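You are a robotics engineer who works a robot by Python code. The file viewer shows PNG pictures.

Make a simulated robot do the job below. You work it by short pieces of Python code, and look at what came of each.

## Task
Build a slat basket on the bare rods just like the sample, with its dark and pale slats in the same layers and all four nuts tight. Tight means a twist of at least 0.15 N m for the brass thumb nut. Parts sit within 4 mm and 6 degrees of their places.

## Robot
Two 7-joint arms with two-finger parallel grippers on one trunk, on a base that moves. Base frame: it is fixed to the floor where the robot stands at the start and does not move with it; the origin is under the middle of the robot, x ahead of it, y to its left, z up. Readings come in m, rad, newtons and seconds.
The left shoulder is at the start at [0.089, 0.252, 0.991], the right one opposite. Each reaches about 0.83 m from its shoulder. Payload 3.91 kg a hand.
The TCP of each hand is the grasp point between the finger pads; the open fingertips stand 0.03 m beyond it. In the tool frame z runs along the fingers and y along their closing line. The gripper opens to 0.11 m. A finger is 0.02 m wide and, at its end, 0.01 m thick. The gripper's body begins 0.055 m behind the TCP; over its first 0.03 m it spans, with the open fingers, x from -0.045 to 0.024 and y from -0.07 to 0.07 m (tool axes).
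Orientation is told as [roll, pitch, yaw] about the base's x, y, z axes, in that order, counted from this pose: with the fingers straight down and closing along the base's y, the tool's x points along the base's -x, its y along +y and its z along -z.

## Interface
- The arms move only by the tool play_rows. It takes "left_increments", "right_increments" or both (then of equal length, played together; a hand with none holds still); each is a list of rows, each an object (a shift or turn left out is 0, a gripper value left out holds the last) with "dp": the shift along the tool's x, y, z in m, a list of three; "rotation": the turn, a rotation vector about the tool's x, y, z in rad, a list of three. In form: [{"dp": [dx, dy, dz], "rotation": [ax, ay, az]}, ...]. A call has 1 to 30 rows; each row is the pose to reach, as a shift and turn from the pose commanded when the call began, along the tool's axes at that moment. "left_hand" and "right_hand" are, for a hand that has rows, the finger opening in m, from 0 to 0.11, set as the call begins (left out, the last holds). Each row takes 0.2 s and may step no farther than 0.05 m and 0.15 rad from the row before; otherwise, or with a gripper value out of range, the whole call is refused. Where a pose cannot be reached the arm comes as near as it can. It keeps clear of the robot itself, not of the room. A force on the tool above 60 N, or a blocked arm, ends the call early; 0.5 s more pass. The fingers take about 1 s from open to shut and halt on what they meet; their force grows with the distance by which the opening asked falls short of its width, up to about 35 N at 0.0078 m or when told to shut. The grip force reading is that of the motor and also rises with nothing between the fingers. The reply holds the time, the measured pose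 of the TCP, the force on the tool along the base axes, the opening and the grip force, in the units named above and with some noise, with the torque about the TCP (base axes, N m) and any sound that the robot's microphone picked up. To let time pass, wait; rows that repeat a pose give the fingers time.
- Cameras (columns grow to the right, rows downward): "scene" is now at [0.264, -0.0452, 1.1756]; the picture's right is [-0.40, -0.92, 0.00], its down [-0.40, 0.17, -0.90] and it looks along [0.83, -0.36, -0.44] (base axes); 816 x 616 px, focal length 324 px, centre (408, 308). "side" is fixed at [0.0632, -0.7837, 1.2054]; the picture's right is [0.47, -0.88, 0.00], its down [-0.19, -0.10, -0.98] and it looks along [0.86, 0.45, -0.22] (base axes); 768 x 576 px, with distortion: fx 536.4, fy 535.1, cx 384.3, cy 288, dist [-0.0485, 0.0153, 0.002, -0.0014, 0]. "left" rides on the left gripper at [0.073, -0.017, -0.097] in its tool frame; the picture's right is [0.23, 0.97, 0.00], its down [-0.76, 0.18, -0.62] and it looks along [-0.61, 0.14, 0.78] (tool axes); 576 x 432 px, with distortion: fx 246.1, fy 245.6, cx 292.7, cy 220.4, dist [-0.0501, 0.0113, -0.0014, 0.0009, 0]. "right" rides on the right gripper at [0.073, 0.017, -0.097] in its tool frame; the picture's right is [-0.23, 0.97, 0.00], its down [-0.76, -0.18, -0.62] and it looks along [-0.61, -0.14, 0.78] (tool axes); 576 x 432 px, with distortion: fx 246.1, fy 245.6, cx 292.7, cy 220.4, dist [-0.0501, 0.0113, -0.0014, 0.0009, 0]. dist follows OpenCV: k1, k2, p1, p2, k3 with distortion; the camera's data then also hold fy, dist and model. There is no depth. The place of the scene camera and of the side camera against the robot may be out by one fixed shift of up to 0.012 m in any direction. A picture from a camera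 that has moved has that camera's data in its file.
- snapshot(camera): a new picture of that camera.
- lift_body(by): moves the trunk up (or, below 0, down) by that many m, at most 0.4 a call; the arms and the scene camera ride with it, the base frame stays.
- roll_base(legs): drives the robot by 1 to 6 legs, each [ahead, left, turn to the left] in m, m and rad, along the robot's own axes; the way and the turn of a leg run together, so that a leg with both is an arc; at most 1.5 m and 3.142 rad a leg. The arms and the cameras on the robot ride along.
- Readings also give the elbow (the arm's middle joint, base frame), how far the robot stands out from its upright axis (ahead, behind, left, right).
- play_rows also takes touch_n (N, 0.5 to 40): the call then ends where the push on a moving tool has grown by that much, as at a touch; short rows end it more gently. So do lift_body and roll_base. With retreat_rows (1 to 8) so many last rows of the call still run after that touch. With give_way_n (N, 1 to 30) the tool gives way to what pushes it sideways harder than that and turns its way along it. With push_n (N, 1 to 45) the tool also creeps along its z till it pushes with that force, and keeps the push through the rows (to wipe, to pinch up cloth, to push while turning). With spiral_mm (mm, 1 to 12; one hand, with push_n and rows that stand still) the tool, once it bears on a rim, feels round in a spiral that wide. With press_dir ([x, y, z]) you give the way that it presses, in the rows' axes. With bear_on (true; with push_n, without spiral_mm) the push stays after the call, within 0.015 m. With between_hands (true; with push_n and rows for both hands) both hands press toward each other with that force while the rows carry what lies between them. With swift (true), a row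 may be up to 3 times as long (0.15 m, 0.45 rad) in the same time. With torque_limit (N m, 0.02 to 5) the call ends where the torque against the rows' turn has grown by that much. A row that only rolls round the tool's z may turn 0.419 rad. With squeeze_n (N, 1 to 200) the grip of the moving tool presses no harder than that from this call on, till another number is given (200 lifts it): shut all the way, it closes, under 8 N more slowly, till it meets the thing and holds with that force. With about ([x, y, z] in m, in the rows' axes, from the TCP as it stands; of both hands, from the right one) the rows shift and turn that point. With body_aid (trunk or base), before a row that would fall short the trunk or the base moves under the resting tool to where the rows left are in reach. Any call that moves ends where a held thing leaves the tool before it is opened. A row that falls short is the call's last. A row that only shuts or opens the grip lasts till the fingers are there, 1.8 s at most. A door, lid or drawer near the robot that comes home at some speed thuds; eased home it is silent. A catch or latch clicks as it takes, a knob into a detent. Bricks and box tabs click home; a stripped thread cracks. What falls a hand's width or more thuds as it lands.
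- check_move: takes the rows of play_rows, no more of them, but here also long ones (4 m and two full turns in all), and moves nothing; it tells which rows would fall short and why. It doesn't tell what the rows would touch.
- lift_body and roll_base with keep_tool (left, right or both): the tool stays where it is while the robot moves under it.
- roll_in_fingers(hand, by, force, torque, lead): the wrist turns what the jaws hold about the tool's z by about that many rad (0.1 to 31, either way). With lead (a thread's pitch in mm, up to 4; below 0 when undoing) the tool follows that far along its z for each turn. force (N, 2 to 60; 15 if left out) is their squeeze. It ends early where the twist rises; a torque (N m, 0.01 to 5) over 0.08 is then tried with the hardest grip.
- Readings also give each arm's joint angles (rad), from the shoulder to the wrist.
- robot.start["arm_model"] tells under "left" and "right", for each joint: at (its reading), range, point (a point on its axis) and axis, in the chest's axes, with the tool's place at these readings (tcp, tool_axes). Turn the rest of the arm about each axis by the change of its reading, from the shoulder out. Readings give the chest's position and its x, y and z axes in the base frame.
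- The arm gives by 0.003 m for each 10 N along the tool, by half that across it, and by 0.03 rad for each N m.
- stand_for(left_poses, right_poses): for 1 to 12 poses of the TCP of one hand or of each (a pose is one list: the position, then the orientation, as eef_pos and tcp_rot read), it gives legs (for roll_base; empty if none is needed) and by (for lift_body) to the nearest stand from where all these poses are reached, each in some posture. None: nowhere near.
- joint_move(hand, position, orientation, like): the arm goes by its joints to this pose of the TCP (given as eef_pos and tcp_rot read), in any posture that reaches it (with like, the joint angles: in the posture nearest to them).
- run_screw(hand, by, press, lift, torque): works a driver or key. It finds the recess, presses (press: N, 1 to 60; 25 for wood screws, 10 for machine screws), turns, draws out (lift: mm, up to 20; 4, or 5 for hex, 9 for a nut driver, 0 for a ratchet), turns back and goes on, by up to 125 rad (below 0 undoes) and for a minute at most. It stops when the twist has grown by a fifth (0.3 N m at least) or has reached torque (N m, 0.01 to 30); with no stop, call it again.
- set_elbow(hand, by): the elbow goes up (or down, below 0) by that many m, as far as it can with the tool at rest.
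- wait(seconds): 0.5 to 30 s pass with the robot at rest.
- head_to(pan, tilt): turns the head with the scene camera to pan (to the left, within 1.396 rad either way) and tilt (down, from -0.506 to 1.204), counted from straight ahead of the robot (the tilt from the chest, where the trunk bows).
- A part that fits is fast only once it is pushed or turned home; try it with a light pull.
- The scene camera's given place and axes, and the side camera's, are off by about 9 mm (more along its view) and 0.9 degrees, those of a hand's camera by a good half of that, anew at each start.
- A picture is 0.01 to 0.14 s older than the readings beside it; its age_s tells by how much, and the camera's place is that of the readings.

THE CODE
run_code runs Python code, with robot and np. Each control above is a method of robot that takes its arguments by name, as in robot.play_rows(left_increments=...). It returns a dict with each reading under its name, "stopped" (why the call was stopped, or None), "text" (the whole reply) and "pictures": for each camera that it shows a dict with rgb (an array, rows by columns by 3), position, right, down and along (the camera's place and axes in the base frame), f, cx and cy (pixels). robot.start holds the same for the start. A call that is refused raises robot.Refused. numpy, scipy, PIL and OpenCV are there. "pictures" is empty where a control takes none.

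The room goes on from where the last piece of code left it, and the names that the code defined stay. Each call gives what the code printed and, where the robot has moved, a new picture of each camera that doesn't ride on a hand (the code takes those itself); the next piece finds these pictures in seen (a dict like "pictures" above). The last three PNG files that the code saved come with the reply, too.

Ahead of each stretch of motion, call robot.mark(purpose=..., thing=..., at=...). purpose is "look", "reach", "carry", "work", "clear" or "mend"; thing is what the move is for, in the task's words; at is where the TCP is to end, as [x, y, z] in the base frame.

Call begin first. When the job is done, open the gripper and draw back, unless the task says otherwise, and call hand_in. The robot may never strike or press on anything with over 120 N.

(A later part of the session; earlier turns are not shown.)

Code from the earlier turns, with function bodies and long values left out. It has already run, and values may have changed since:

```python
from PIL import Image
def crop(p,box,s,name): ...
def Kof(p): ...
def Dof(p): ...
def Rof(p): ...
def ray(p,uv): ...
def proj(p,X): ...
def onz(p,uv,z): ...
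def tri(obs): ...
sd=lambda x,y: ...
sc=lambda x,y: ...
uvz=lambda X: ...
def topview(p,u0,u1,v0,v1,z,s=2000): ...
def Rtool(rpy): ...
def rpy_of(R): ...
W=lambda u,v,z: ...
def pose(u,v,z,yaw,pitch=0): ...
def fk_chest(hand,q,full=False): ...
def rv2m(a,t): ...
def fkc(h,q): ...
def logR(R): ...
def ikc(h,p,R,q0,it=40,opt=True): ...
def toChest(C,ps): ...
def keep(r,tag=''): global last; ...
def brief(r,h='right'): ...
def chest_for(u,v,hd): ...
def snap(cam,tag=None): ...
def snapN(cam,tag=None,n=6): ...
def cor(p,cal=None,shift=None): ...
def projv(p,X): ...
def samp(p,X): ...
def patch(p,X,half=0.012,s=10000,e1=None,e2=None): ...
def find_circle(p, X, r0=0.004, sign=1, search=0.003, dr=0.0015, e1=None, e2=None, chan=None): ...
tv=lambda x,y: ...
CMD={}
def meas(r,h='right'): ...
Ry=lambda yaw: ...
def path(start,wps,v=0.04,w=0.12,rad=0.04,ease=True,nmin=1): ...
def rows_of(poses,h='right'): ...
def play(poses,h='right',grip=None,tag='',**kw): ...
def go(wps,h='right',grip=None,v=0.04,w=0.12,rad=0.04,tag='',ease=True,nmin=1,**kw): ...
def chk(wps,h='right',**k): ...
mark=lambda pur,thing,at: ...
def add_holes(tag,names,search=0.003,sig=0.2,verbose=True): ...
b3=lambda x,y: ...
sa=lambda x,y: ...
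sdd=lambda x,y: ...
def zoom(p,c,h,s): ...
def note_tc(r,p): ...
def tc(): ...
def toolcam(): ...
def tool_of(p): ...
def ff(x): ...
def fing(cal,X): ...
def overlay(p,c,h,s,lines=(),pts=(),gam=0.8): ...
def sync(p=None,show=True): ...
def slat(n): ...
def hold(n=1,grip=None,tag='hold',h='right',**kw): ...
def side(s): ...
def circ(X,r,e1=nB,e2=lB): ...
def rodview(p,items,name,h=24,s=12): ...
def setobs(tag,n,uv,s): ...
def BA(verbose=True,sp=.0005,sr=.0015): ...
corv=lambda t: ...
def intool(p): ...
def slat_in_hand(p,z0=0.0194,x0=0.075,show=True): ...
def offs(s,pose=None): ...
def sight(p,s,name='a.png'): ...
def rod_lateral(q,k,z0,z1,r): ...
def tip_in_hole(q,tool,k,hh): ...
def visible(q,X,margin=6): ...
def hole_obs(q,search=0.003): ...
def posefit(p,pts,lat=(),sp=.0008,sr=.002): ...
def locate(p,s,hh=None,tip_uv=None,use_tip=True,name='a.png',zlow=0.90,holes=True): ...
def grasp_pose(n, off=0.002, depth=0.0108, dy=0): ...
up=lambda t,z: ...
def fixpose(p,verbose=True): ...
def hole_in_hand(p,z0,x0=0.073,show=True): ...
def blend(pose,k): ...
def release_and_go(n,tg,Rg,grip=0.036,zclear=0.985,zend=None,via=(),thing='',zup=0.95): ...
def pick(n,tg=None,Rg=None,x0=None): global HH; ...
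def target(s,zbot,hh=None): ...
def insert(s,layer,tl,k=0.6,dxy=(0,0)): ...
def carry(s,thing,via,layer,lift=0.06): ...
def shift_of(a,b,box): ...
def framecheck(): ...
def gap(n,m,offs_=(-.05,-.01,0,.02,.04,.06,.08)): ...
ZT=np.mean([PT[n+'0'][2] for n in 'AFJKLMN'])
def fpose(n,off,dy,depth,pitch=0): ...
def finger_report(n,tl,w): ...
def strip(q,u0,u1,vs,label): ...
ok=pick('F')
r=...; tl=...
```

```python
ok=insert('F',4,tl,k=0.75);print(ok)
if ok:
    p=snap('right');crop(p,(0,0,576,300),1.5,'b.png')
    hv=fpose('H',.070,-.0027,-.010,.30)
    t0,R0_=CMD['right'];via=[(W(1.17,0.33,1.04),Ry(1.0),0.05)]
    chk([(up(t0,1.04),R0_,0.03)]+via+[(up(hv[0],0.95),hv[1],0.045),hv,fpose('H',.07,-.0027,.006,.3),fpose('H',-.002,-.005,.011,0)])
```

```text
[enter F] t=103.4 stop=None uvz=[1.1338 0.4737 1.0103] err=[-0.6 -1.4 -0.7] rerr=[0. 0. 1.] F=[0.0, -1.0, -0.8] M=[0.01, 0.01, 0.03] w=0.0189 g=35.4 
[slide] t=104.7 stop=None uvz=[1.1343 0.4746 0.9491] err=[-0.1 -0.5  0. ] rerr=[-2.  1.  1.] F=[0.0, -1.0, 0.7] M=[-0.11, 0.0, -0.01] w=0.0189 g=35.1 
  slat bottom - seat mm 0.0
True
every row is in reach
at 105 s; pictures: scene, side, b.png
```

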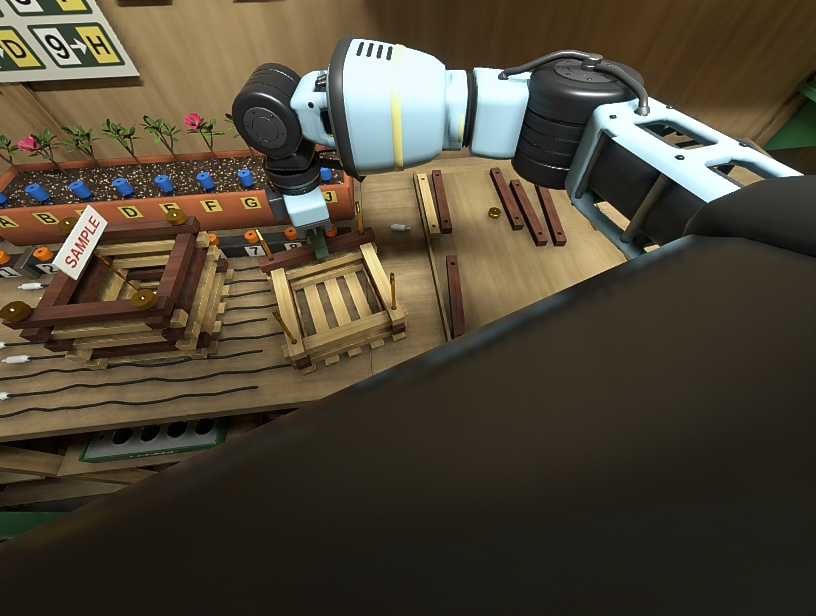

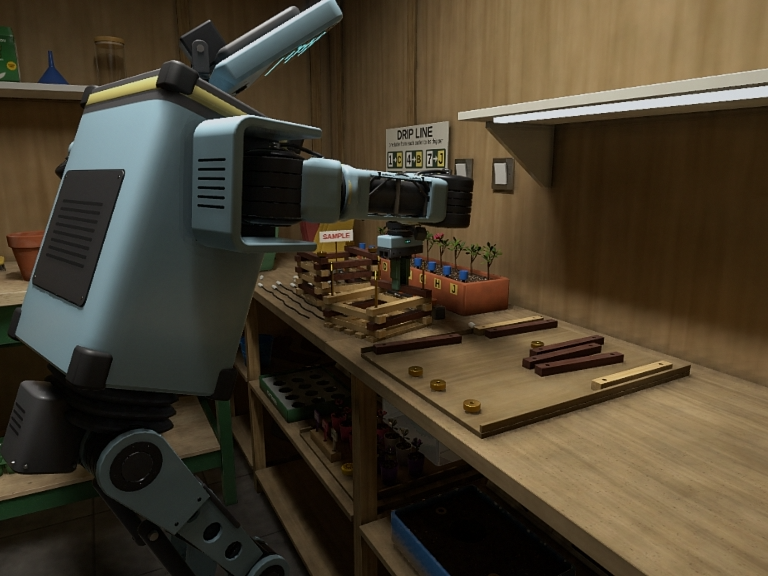

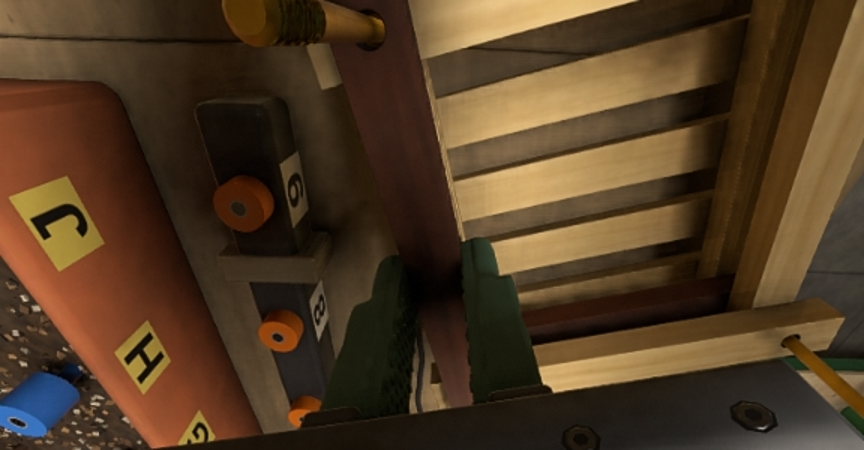

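```python
r=release_and_go('H',*hv,grip=0.028,zclear=1.04,via=via,zup=0.95,thing='dark slat');print(r['right_joint angles'])
p=snapN('right','r20',n=10);q2,tl=fixpose(p)
finger_report('H',tl,r['right_gripper_width'])
crop(p,(0,0,576,300),2,'a.png');Image.fromarray(topview(q2,1.28,1.43,0.16,0.31,ZT,6000)).save('b.png')
```

```text
[open] t=105.2 stop=None uvz=[1.1342 0.4747 0.949 ] err=[-0.1 -0.4 -0.1] rerr=[ 1.  2. 12.] F=[0.0, -0.7, -0.5] M=[0.01, -0.03, 0.01] w=0.0279 g=0.0 
[to H] t=110.1 stop=None uvz=[1.3657 0.2261 0.9031] err=[-1.7 -0.7 -0.5] rerr=[ 1.  2. 10.] F=[-0.2, -0.3, 0.6] M=[0.03, 0.0, -0.03] w=0.0279 g=0.1 
[1.787, 0.576, -1.518, 0.866, 1.292, -1.211, 0.712]
  holes ['G1', 'H1', 'J1'] rms 1.42 fix [ 0.8  1.6 -0.7 -0.2  0.4 -0.2] | actual-cmd [-0.5  0.5 -0.2] [0.7 1.1 8.6]
  fingertips: along 69.4, lateral -2.1, over top 9.8 mm; inner gaps left 1.8 right 6.1; yaw err 8.6 mrad
at 110 s; pictures: scene, side, a.png, b.png
```

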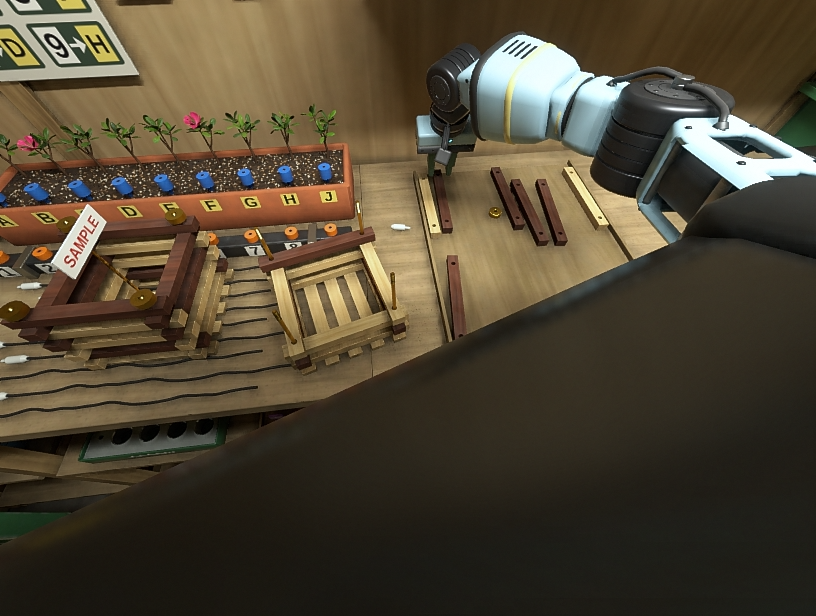

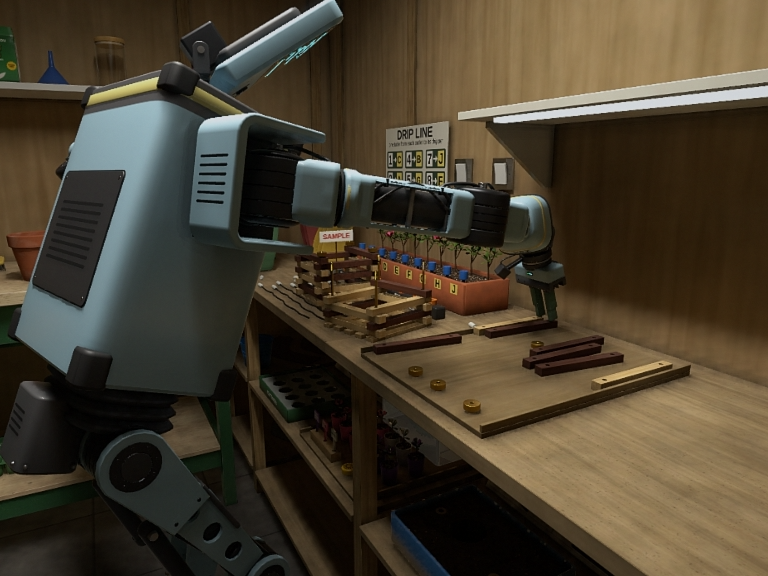

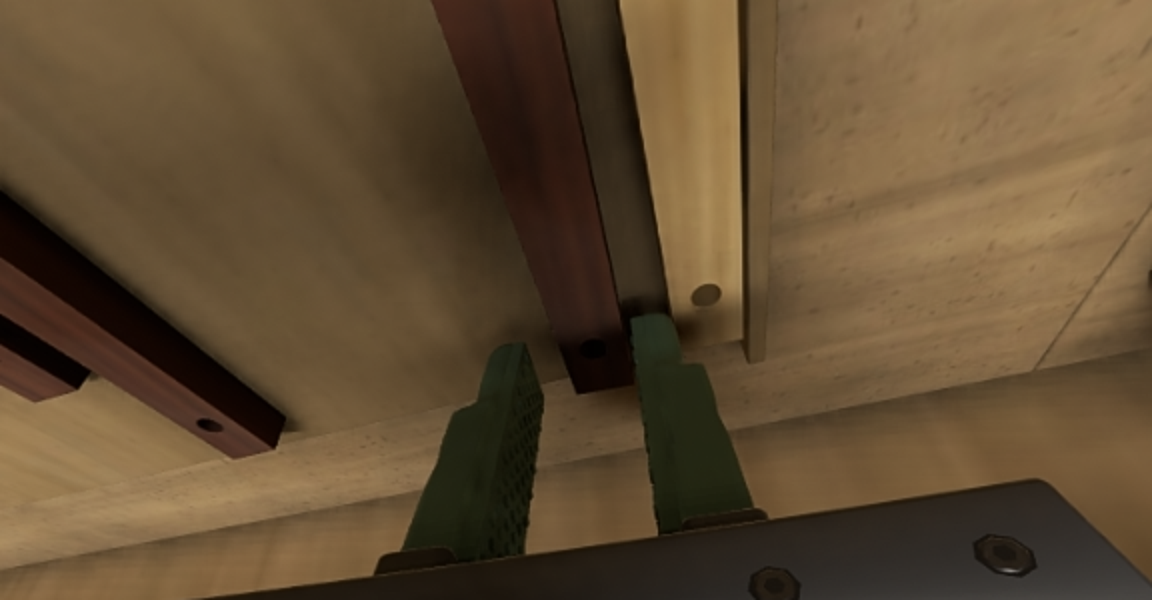

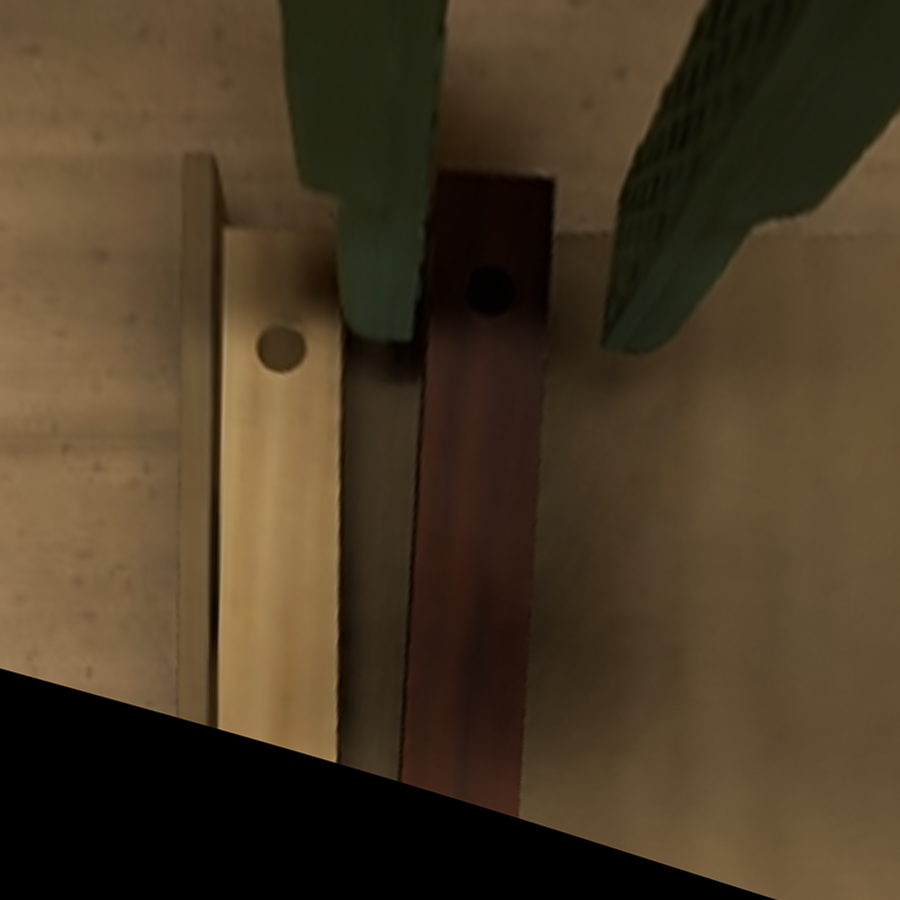

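```python
blend(tl,0.85)
a=fpose('H',.070,-.0030,-.005,.30);b=fpose('H',.069,-.0030,.004,.30)
r=play(path(CMD['right'],[a,b],v=.005,rad=.001,ease=False),touch_n=3,tag='enter gap')
if not r['stopped']:
    r=go([fpose('H',.04,-.0040,.008,.18)+(0.01,),fpose('H',-.002,-.0058,.0112,0)],v=.018,w=.07,tag='slide to middle')
    p=snapN('right','r21');crop(p,(0,0,576,300),2,'a.png')
    ok=pick('H');print(ok)
```

```text
[enter gap] t=111.1 stop=None uvz=[1.3677 0.2252 0.8884] err=[ 1.3 -1.4 -1.2] rerr=[ 2.  1. -0.] F=[0.4, -0.4, 0.1] M=[-0.02, 0.02, -0.01] w=0.0279 g=0.0 
[slide to middle] t=112.7 stop=None uvz=[1.3046 0.227  0.8822] err=[ 0.5 -0.4 -1.5] rerr=[-2.  2.  1.] F=[-0.1, 0.0, -0.2] M=[-0.01, -0.01, 0.04] w=0.0279 g=0.1 
[close] t=113.3 stop=None uvz=[1.3046 0.227  0.8822] err=[ 0.5 -0.4 -1.5] rerr=[-1.  1.  1.] F=[0.2, -0.1, -0.4] M=[0.0, 0.04, -0.01] w=0.0187 g=35.0 
 hole mm [74.38  0.06 18.04] r 4.07 0.02 edges y0 mm/slope mrad [(array([-9.86,  0.75]), np.float64(0.03)), (array([9.95, 0.54]), np.float64(0.03))]
  width 19.8 expected x 73.0 {'hole': array([0.0744, 0.0001, 0.0186]), 'yaw': -0.001}
True
at 113 s; pictures: scene, side, a.png
```

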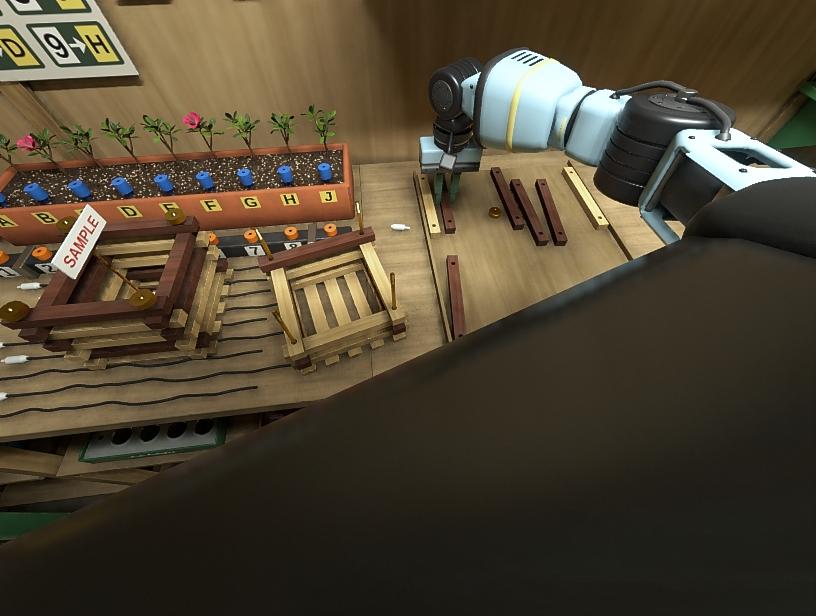

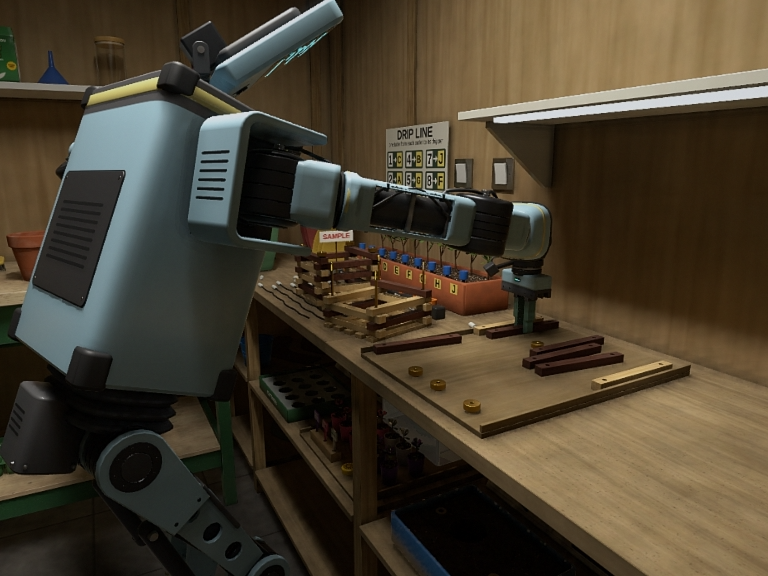

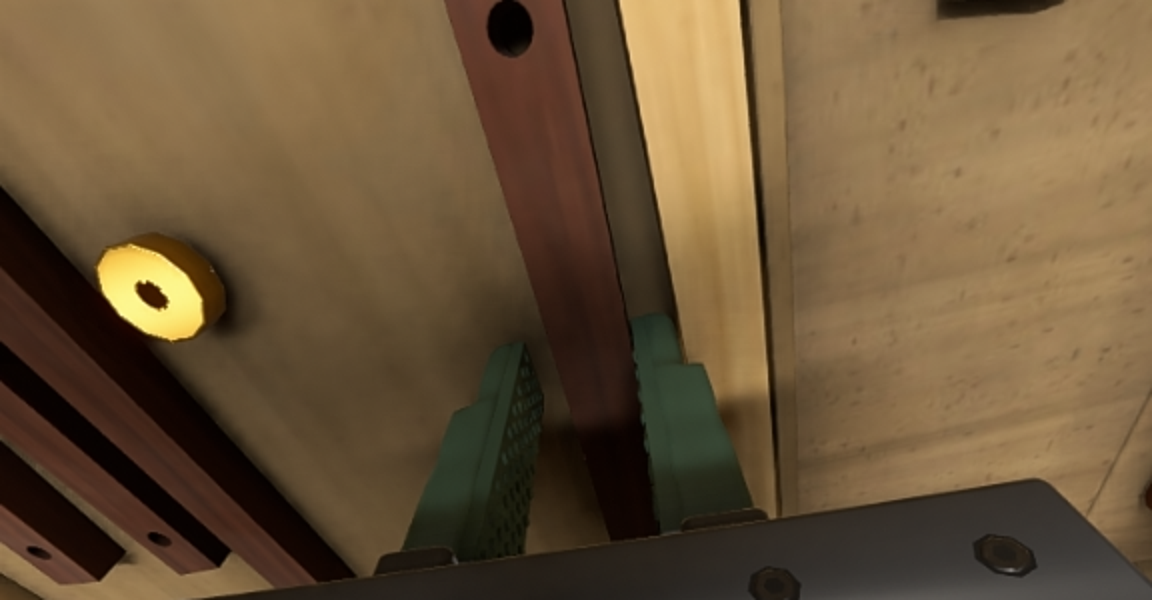

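```python
r=carry('N','dark slat, layer 4, onto the near rods',[(W(1.12,0.235,1.062),Ry(0.9),0.07)],4)
if r:p=snapN('right','r22');tl=locate(p,'N',zlow=0.938)
```

```text
[carry] t=117.7 stop=None uvz=[0.9915 0.4386 1.0352] err=[2.5 0.4 0.3] rerr=[-1.  1. -2.] F=[-0.5, -0.4, 0.0] M=[-0.02, -0.03, 0.01] w=0.0187 g=35.5 
  q [1.97, 0.396, -1.424, 1.943, 1.63, -1.707, 0.052] elbow [1.0551 0.1414 1.1823]
  tip seen off by mm [0.  0.9 0. ] score 356 18
  rod FR 0.949 lateral mm 0.77 score 0.211
  rod FR 0.938 lateral mm 0.76 score 0.214
  rod FL 0.949 lateral mm 1.18 score 0.086
  rod FL 0.938 lateral mm 1.23 score 0.092
  0 holes; res tip [-0.5  2.2] lat [ 0.7  0.6 -0.4 -0.1] rms 0.87
  fix mm/mrad [ 0.8 -0.6  0.  -0.8  0.4 -2.4] | actual-cmd [2.3 2.  0.9] [ 0.1  1.5 -5.5] | hole-rod [array([-1.4, -2.2,  7.9]), array([-1.4, -3.1,  7.9])]
at 118 s; pictures: scene, side, a.png
```

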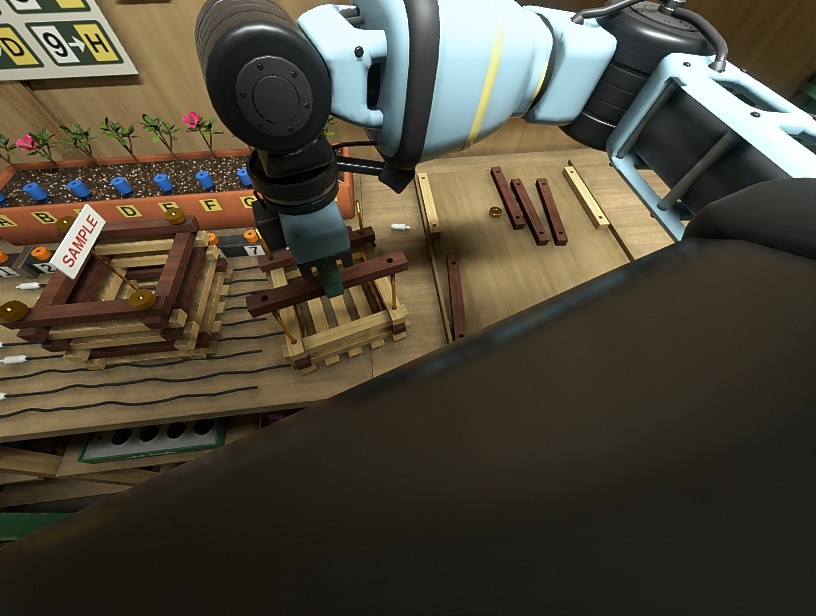

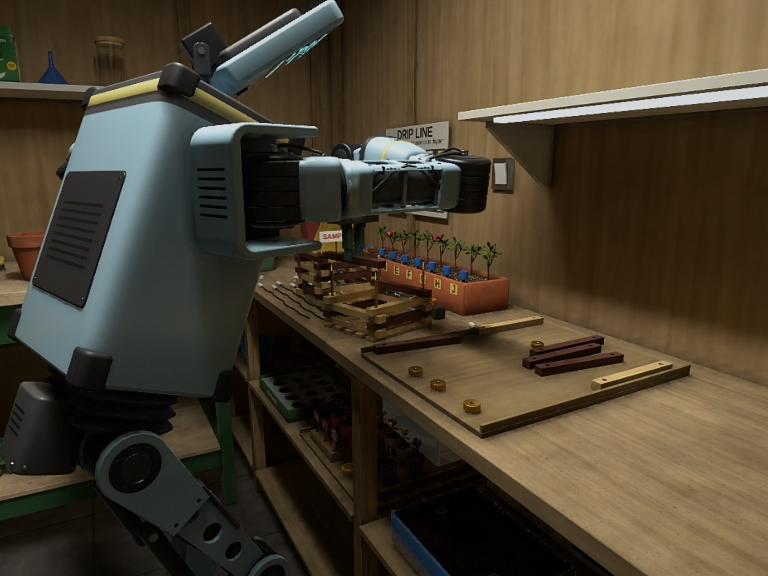

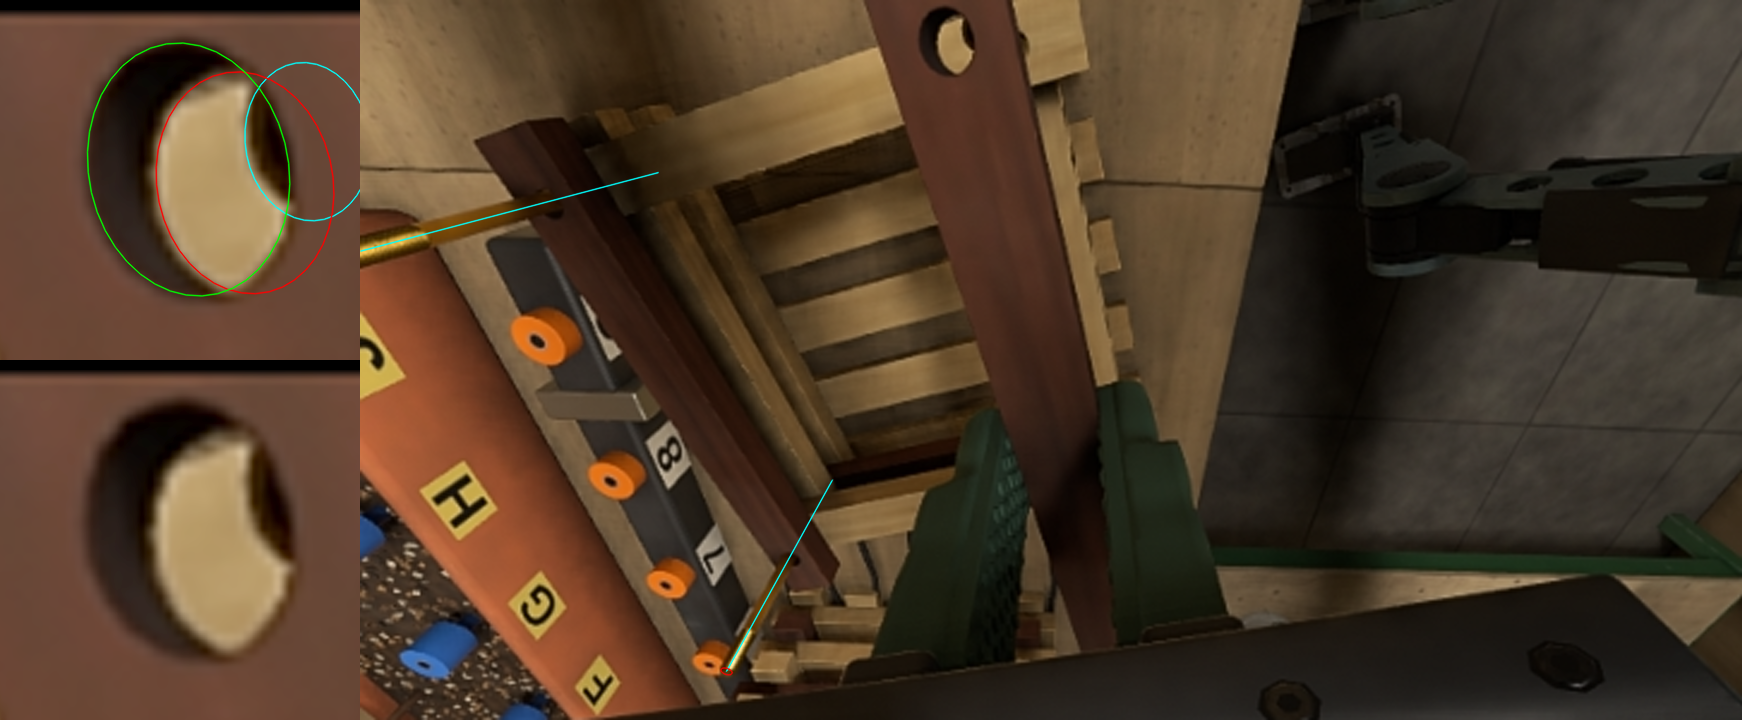

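```python
ok=insert('N',4,tl,k=0.78);print(ok)
p=snap('right');crop(p,(0,0,576,300),1.5,'b.png')
framecheck()
```

```text
[enter N] t=119.3 stop=None uvz=[0.9892 0.4374 1.0102] err=[ 0.2 -0.9 -0.7] rerr=[-1.  1.  4.] F=[-0.4, 1.6, 0.2] M=[0.0, 0.01, -0.04] w=0.0187 g=34.4 
[slide] t=120.7 stop=None uvz=[0.989  0.4386 0.9483] err=[-0.   0.4 -0.7] rerr=[-1.  1.  4.] F=[-0.4, -1.0, 0.1] M=[-0.04, 0.02, -0.05] w=0.0187 g=35.3 
  slat bottom - seat mm -0.7
True
  ref sample (array([0.55, 0.09], dtype=float32), 0.97) ref cables (array([-0.21, -0.04], dtype=float32), 0.99) | frame feet (array([-0.06,  0.77], dtype=float32), 0.59) (array([-0.34,  0.42], dtype=float32), 0.86) NR rod None
at 121 s; pictures: scene, side, b.png
```

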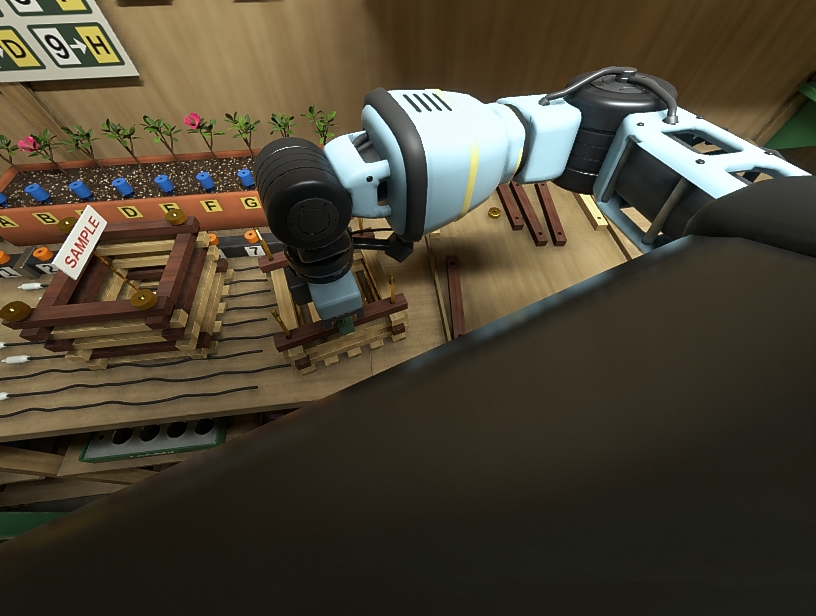

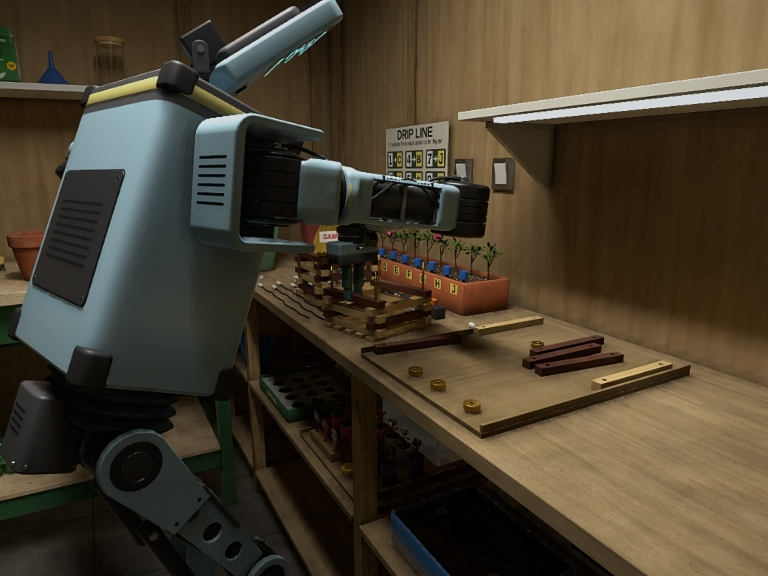

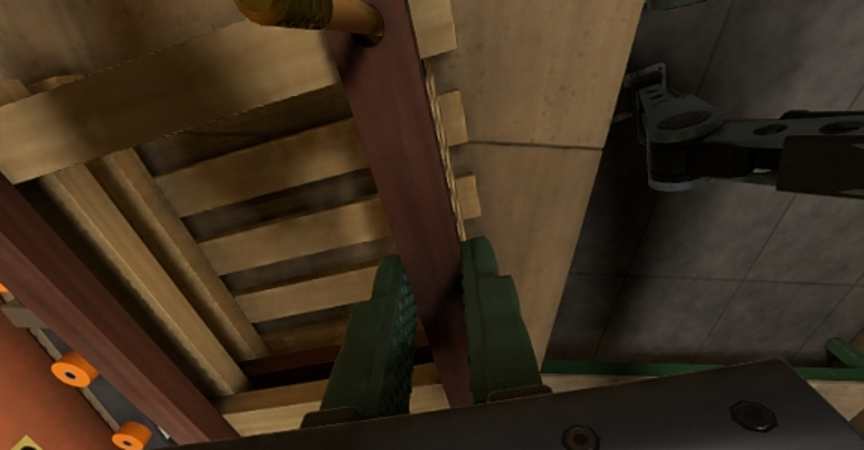

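```python
hv=fpose('G',-.002,-.0005,-.008,0)
via=[(W(1.09,0.30,1.04),Ry(0.9),0.05)]
t0,R0_=CMD['right'];chk([(up(t0,1.04),R0_,0.03)]+via+[(up(hv[0],0.95),hv[1],0.045),hv,fpose('G',-.002,-.0005,.011,0)])
r=release_and_go('G',*hv,grip=0.026,zclear=1.04,via=via,zup=0.95,thing='pale slat');print(r['right_joint angles'])
p=snapN('right','r23',n=10);q2,tl=fixpose(p)
finger_report('G',tl,r['right_gripper_width'])
crop(p,(0,0,576,300),2,'a.png');Image.fromarray(topview(q2,1.21,1.40,0.20,0.32,ZT,6000)).save('b.png')
```

```text
every row is in reach
[open] t=121.5 stop=None uvz=[0.9889 0.4387 0.9483] err=[-0.1  0.5 -0.7] rerr=[-1.  1.  4.] F=[0.9, -0.5, -0.4] M=[-0.01, -0.02, -0.01] w=0.0259 g=0.0 
[to G] t=126.0 stop=None uvz=[1.2951 0.2645 0.9018] err=[ 0.1  0.9 -1.1] rerr=[ 0.  6. -1.] F=[-0.4, 0.4, 0.5] M=[0.03, 0.01, -0.04] w=0.0259 g=0.0 
[1.794, 0.557, -1.504, 0.955, 1.466, -1.473, 0.733]
  holes ['G0', 'G1', 'K1', 'L1'] rms 0.84 fix [ 0.3  0.2 -1.3 -0.6  1.4 -0.8] | actual-cmd [ 0.2  0.8 -0.2] [-2.6  5.1 -1.7]
  fingertips: along -2.0, lateral 0.3, over top 7.8 mm; inner gaps left 3.2 right 2.7; yaw err -1.7 mrad
at 126 s; pictures: scene, side, a.png, b.png
```

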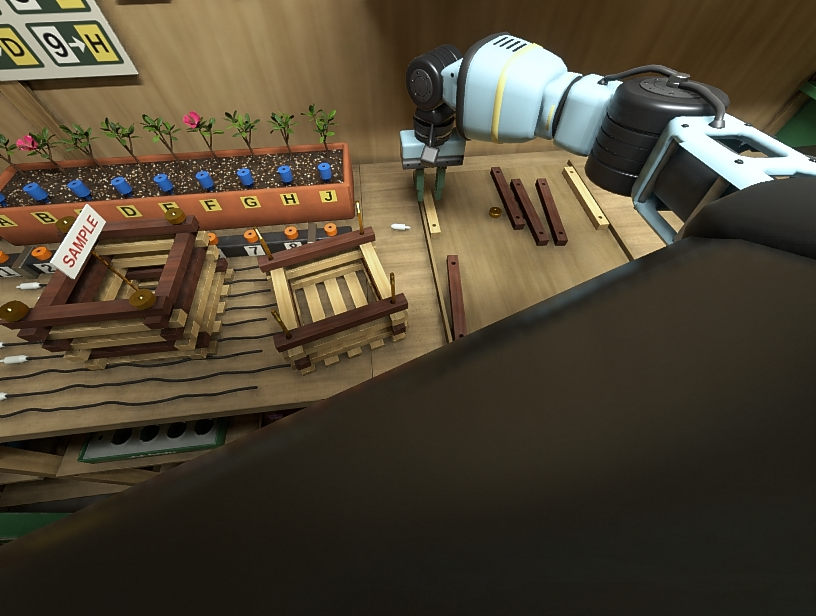

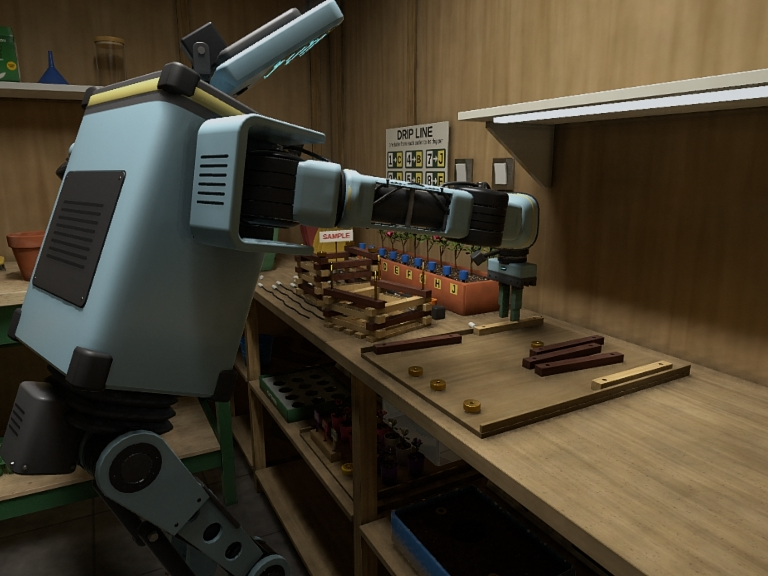

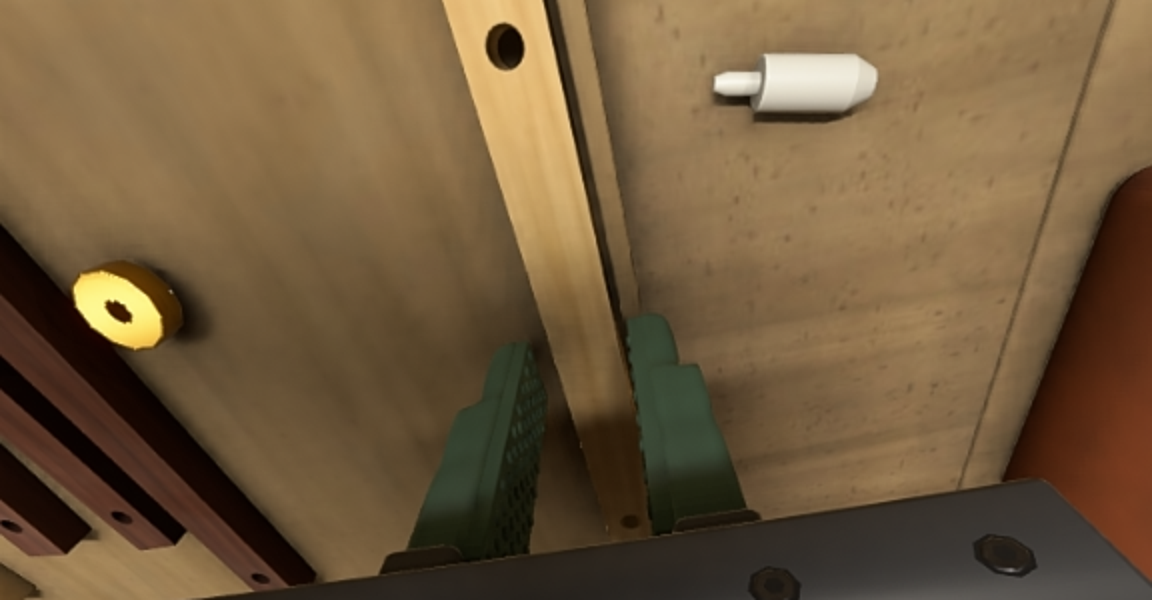

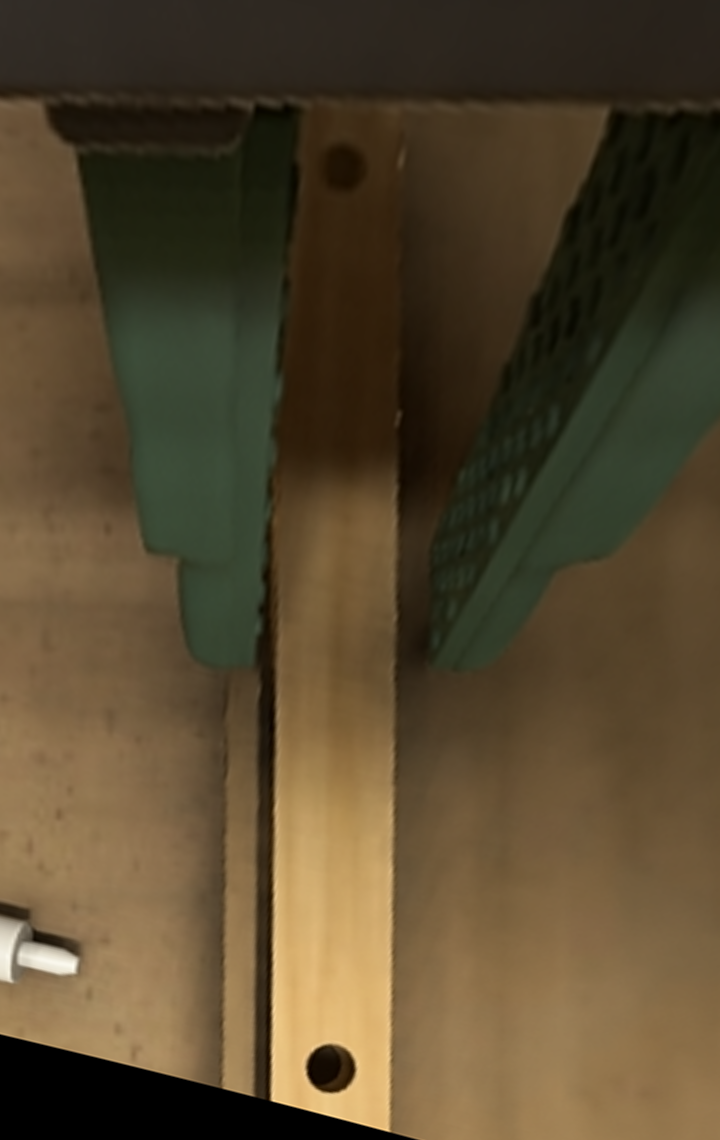

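```python
blend((tl[0],CMD['right'][1]),0.6)
def rake(n,dy0,dy1):
    a=fpose(n,-.002,dy0,.0029);b=fpose(n,-.002,dy1,.0029);c=fpose(n,-.002,dy1,.0110)
    poses=path(CMD['right'],[a],v=.005,ease=False)+path(a,[b],v=.005,ease=False)+[b]+path(b,[c],v=.0045,ease=False)
    mark('work','pale slat, drawn off the tray rim',c[0])
    return play(poses,touch_n=4,tag='rake')
r=rake('G',-.0003,-.0155)
p=snapN('right','r24');crop(p,(0,0,576,300),2,'a.png')
```

```text
[rake] t=128.4 stop=None uvz=[1.296  0.2477 0.8834] err=[ 1.2 -0.8 -0.5] rerr=[1. 7. 2.] F=[-0.1, -1.2, 0.5] M=[0.01, -0.01, 0.01] w=0.0259 g=0.0
at 128 s; pictures: scene, side, a.png
```

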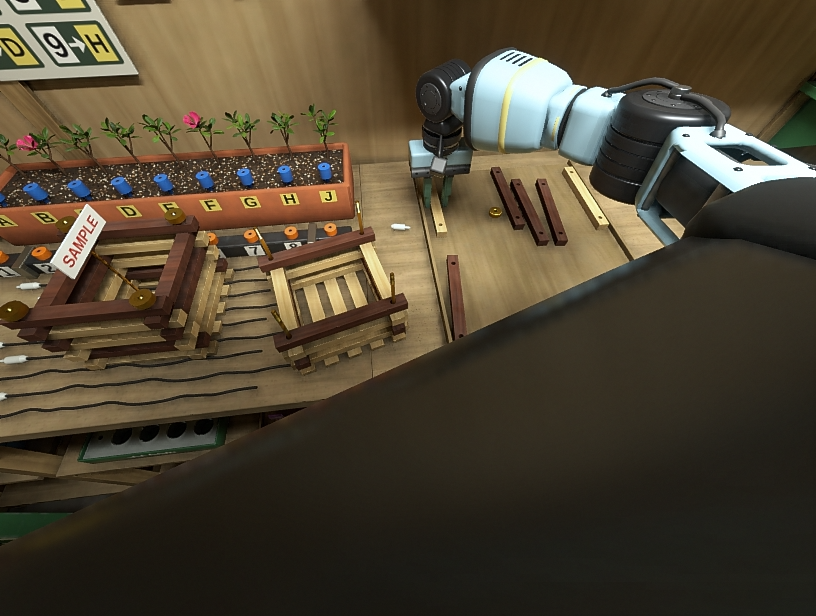

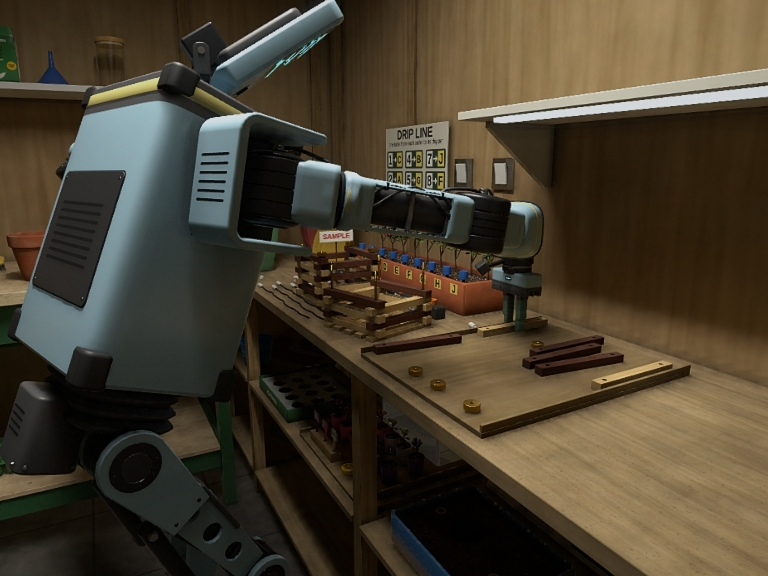

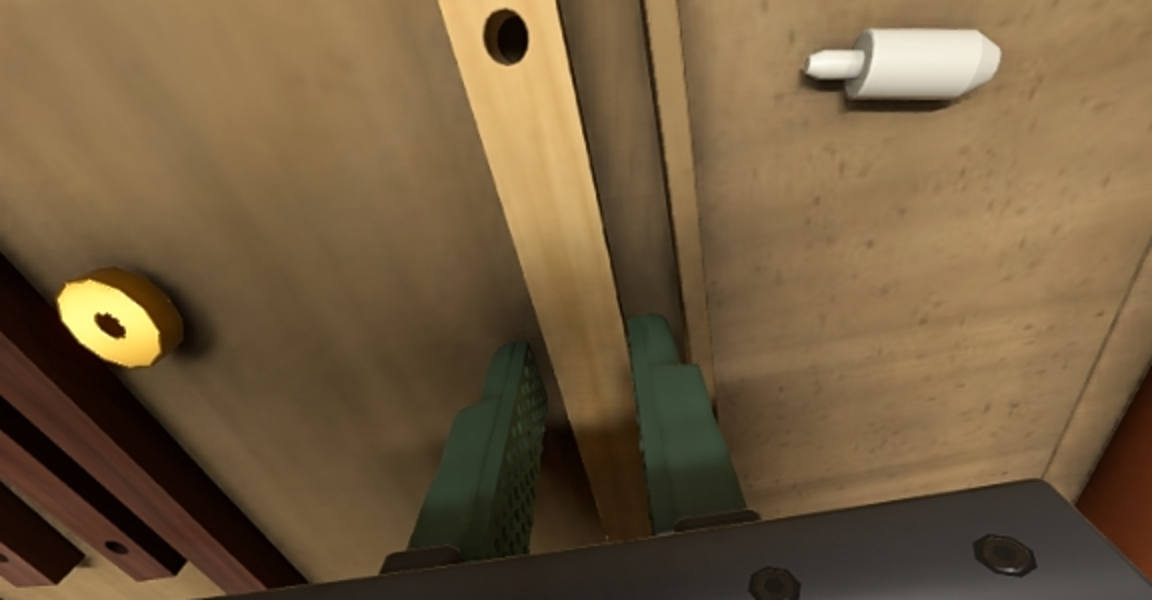

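```python
mark('reach','pale slat',CMD['right'][0])
ok=pick('G');print(ok)
if ok:
    r=carry('L','pale slat, layer 5, onto the left rods',[(W(1.14,0.285,1.06),Ry(.1),0.06)],5)
    if r:p=snapN('right','r25');tl=locate(p,'L',zlow=0.945)
```

```text
[close] t=128.9 stop=None uvz=[1.296  0.2477 0.8835] err=[ 1.2 -0.8 -0.4] rerr=[1. 7. 2.] F=[-0.5, -0.5, 1.0] M=[-0.03, 0.03, 0.0] w=0.0188 g=34.9 
 hole mm [73.28  0.09 18.79] r 4.06 0.03 edges y0 mm/slope mrad [(array([-10.04,   2.83]), np.float64(0.02)), (array([9.97, 0.81]), np.float64(0.04))]
  width 19.9 expected x 73.0 {'hole': array([0.0733, 0.0001, 0.0189]), 'yaw': -0.001}
True
[carry] t=132.4 stop=None uvz=[1.0398 0.5301 1.0326] err=[-1.   0.4 -2.6] rerr=[0. 0. 2.] F=[-0.6, 0.5, 0.0] M=[0.0, 0.01, 0.02] w=0.0188 g=35.5 
  q [1.97, 0.143, -1.45, 1.492, 1.571, -1.693, 1.415] elbow [1.0429 0.2243 1.1874]
  tip seen off by mm [0.9 0.2 0. ] score 110 33
  rod NR 0.949 lateral mm -1.53 score 0.064
  rod FR 0.949 lateral mm -0.58 score 0.182
  2 holes; res tip [-0.  -0.3] lat [-3.4  0.2] rms 1.02
  fix mm/mrad [ 0.8 -0.5 -0.2 -1.  -0.1  0.3] | actual-cmd [ 0.2  0.1 -2.4] [0.2 0.5 2.9] | hole-rod [array([-0.2, -0.1,  4.6]), array([-0.2,  0.3,  4.5])]
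at 132 s; pictures: scene, side, a.png
```

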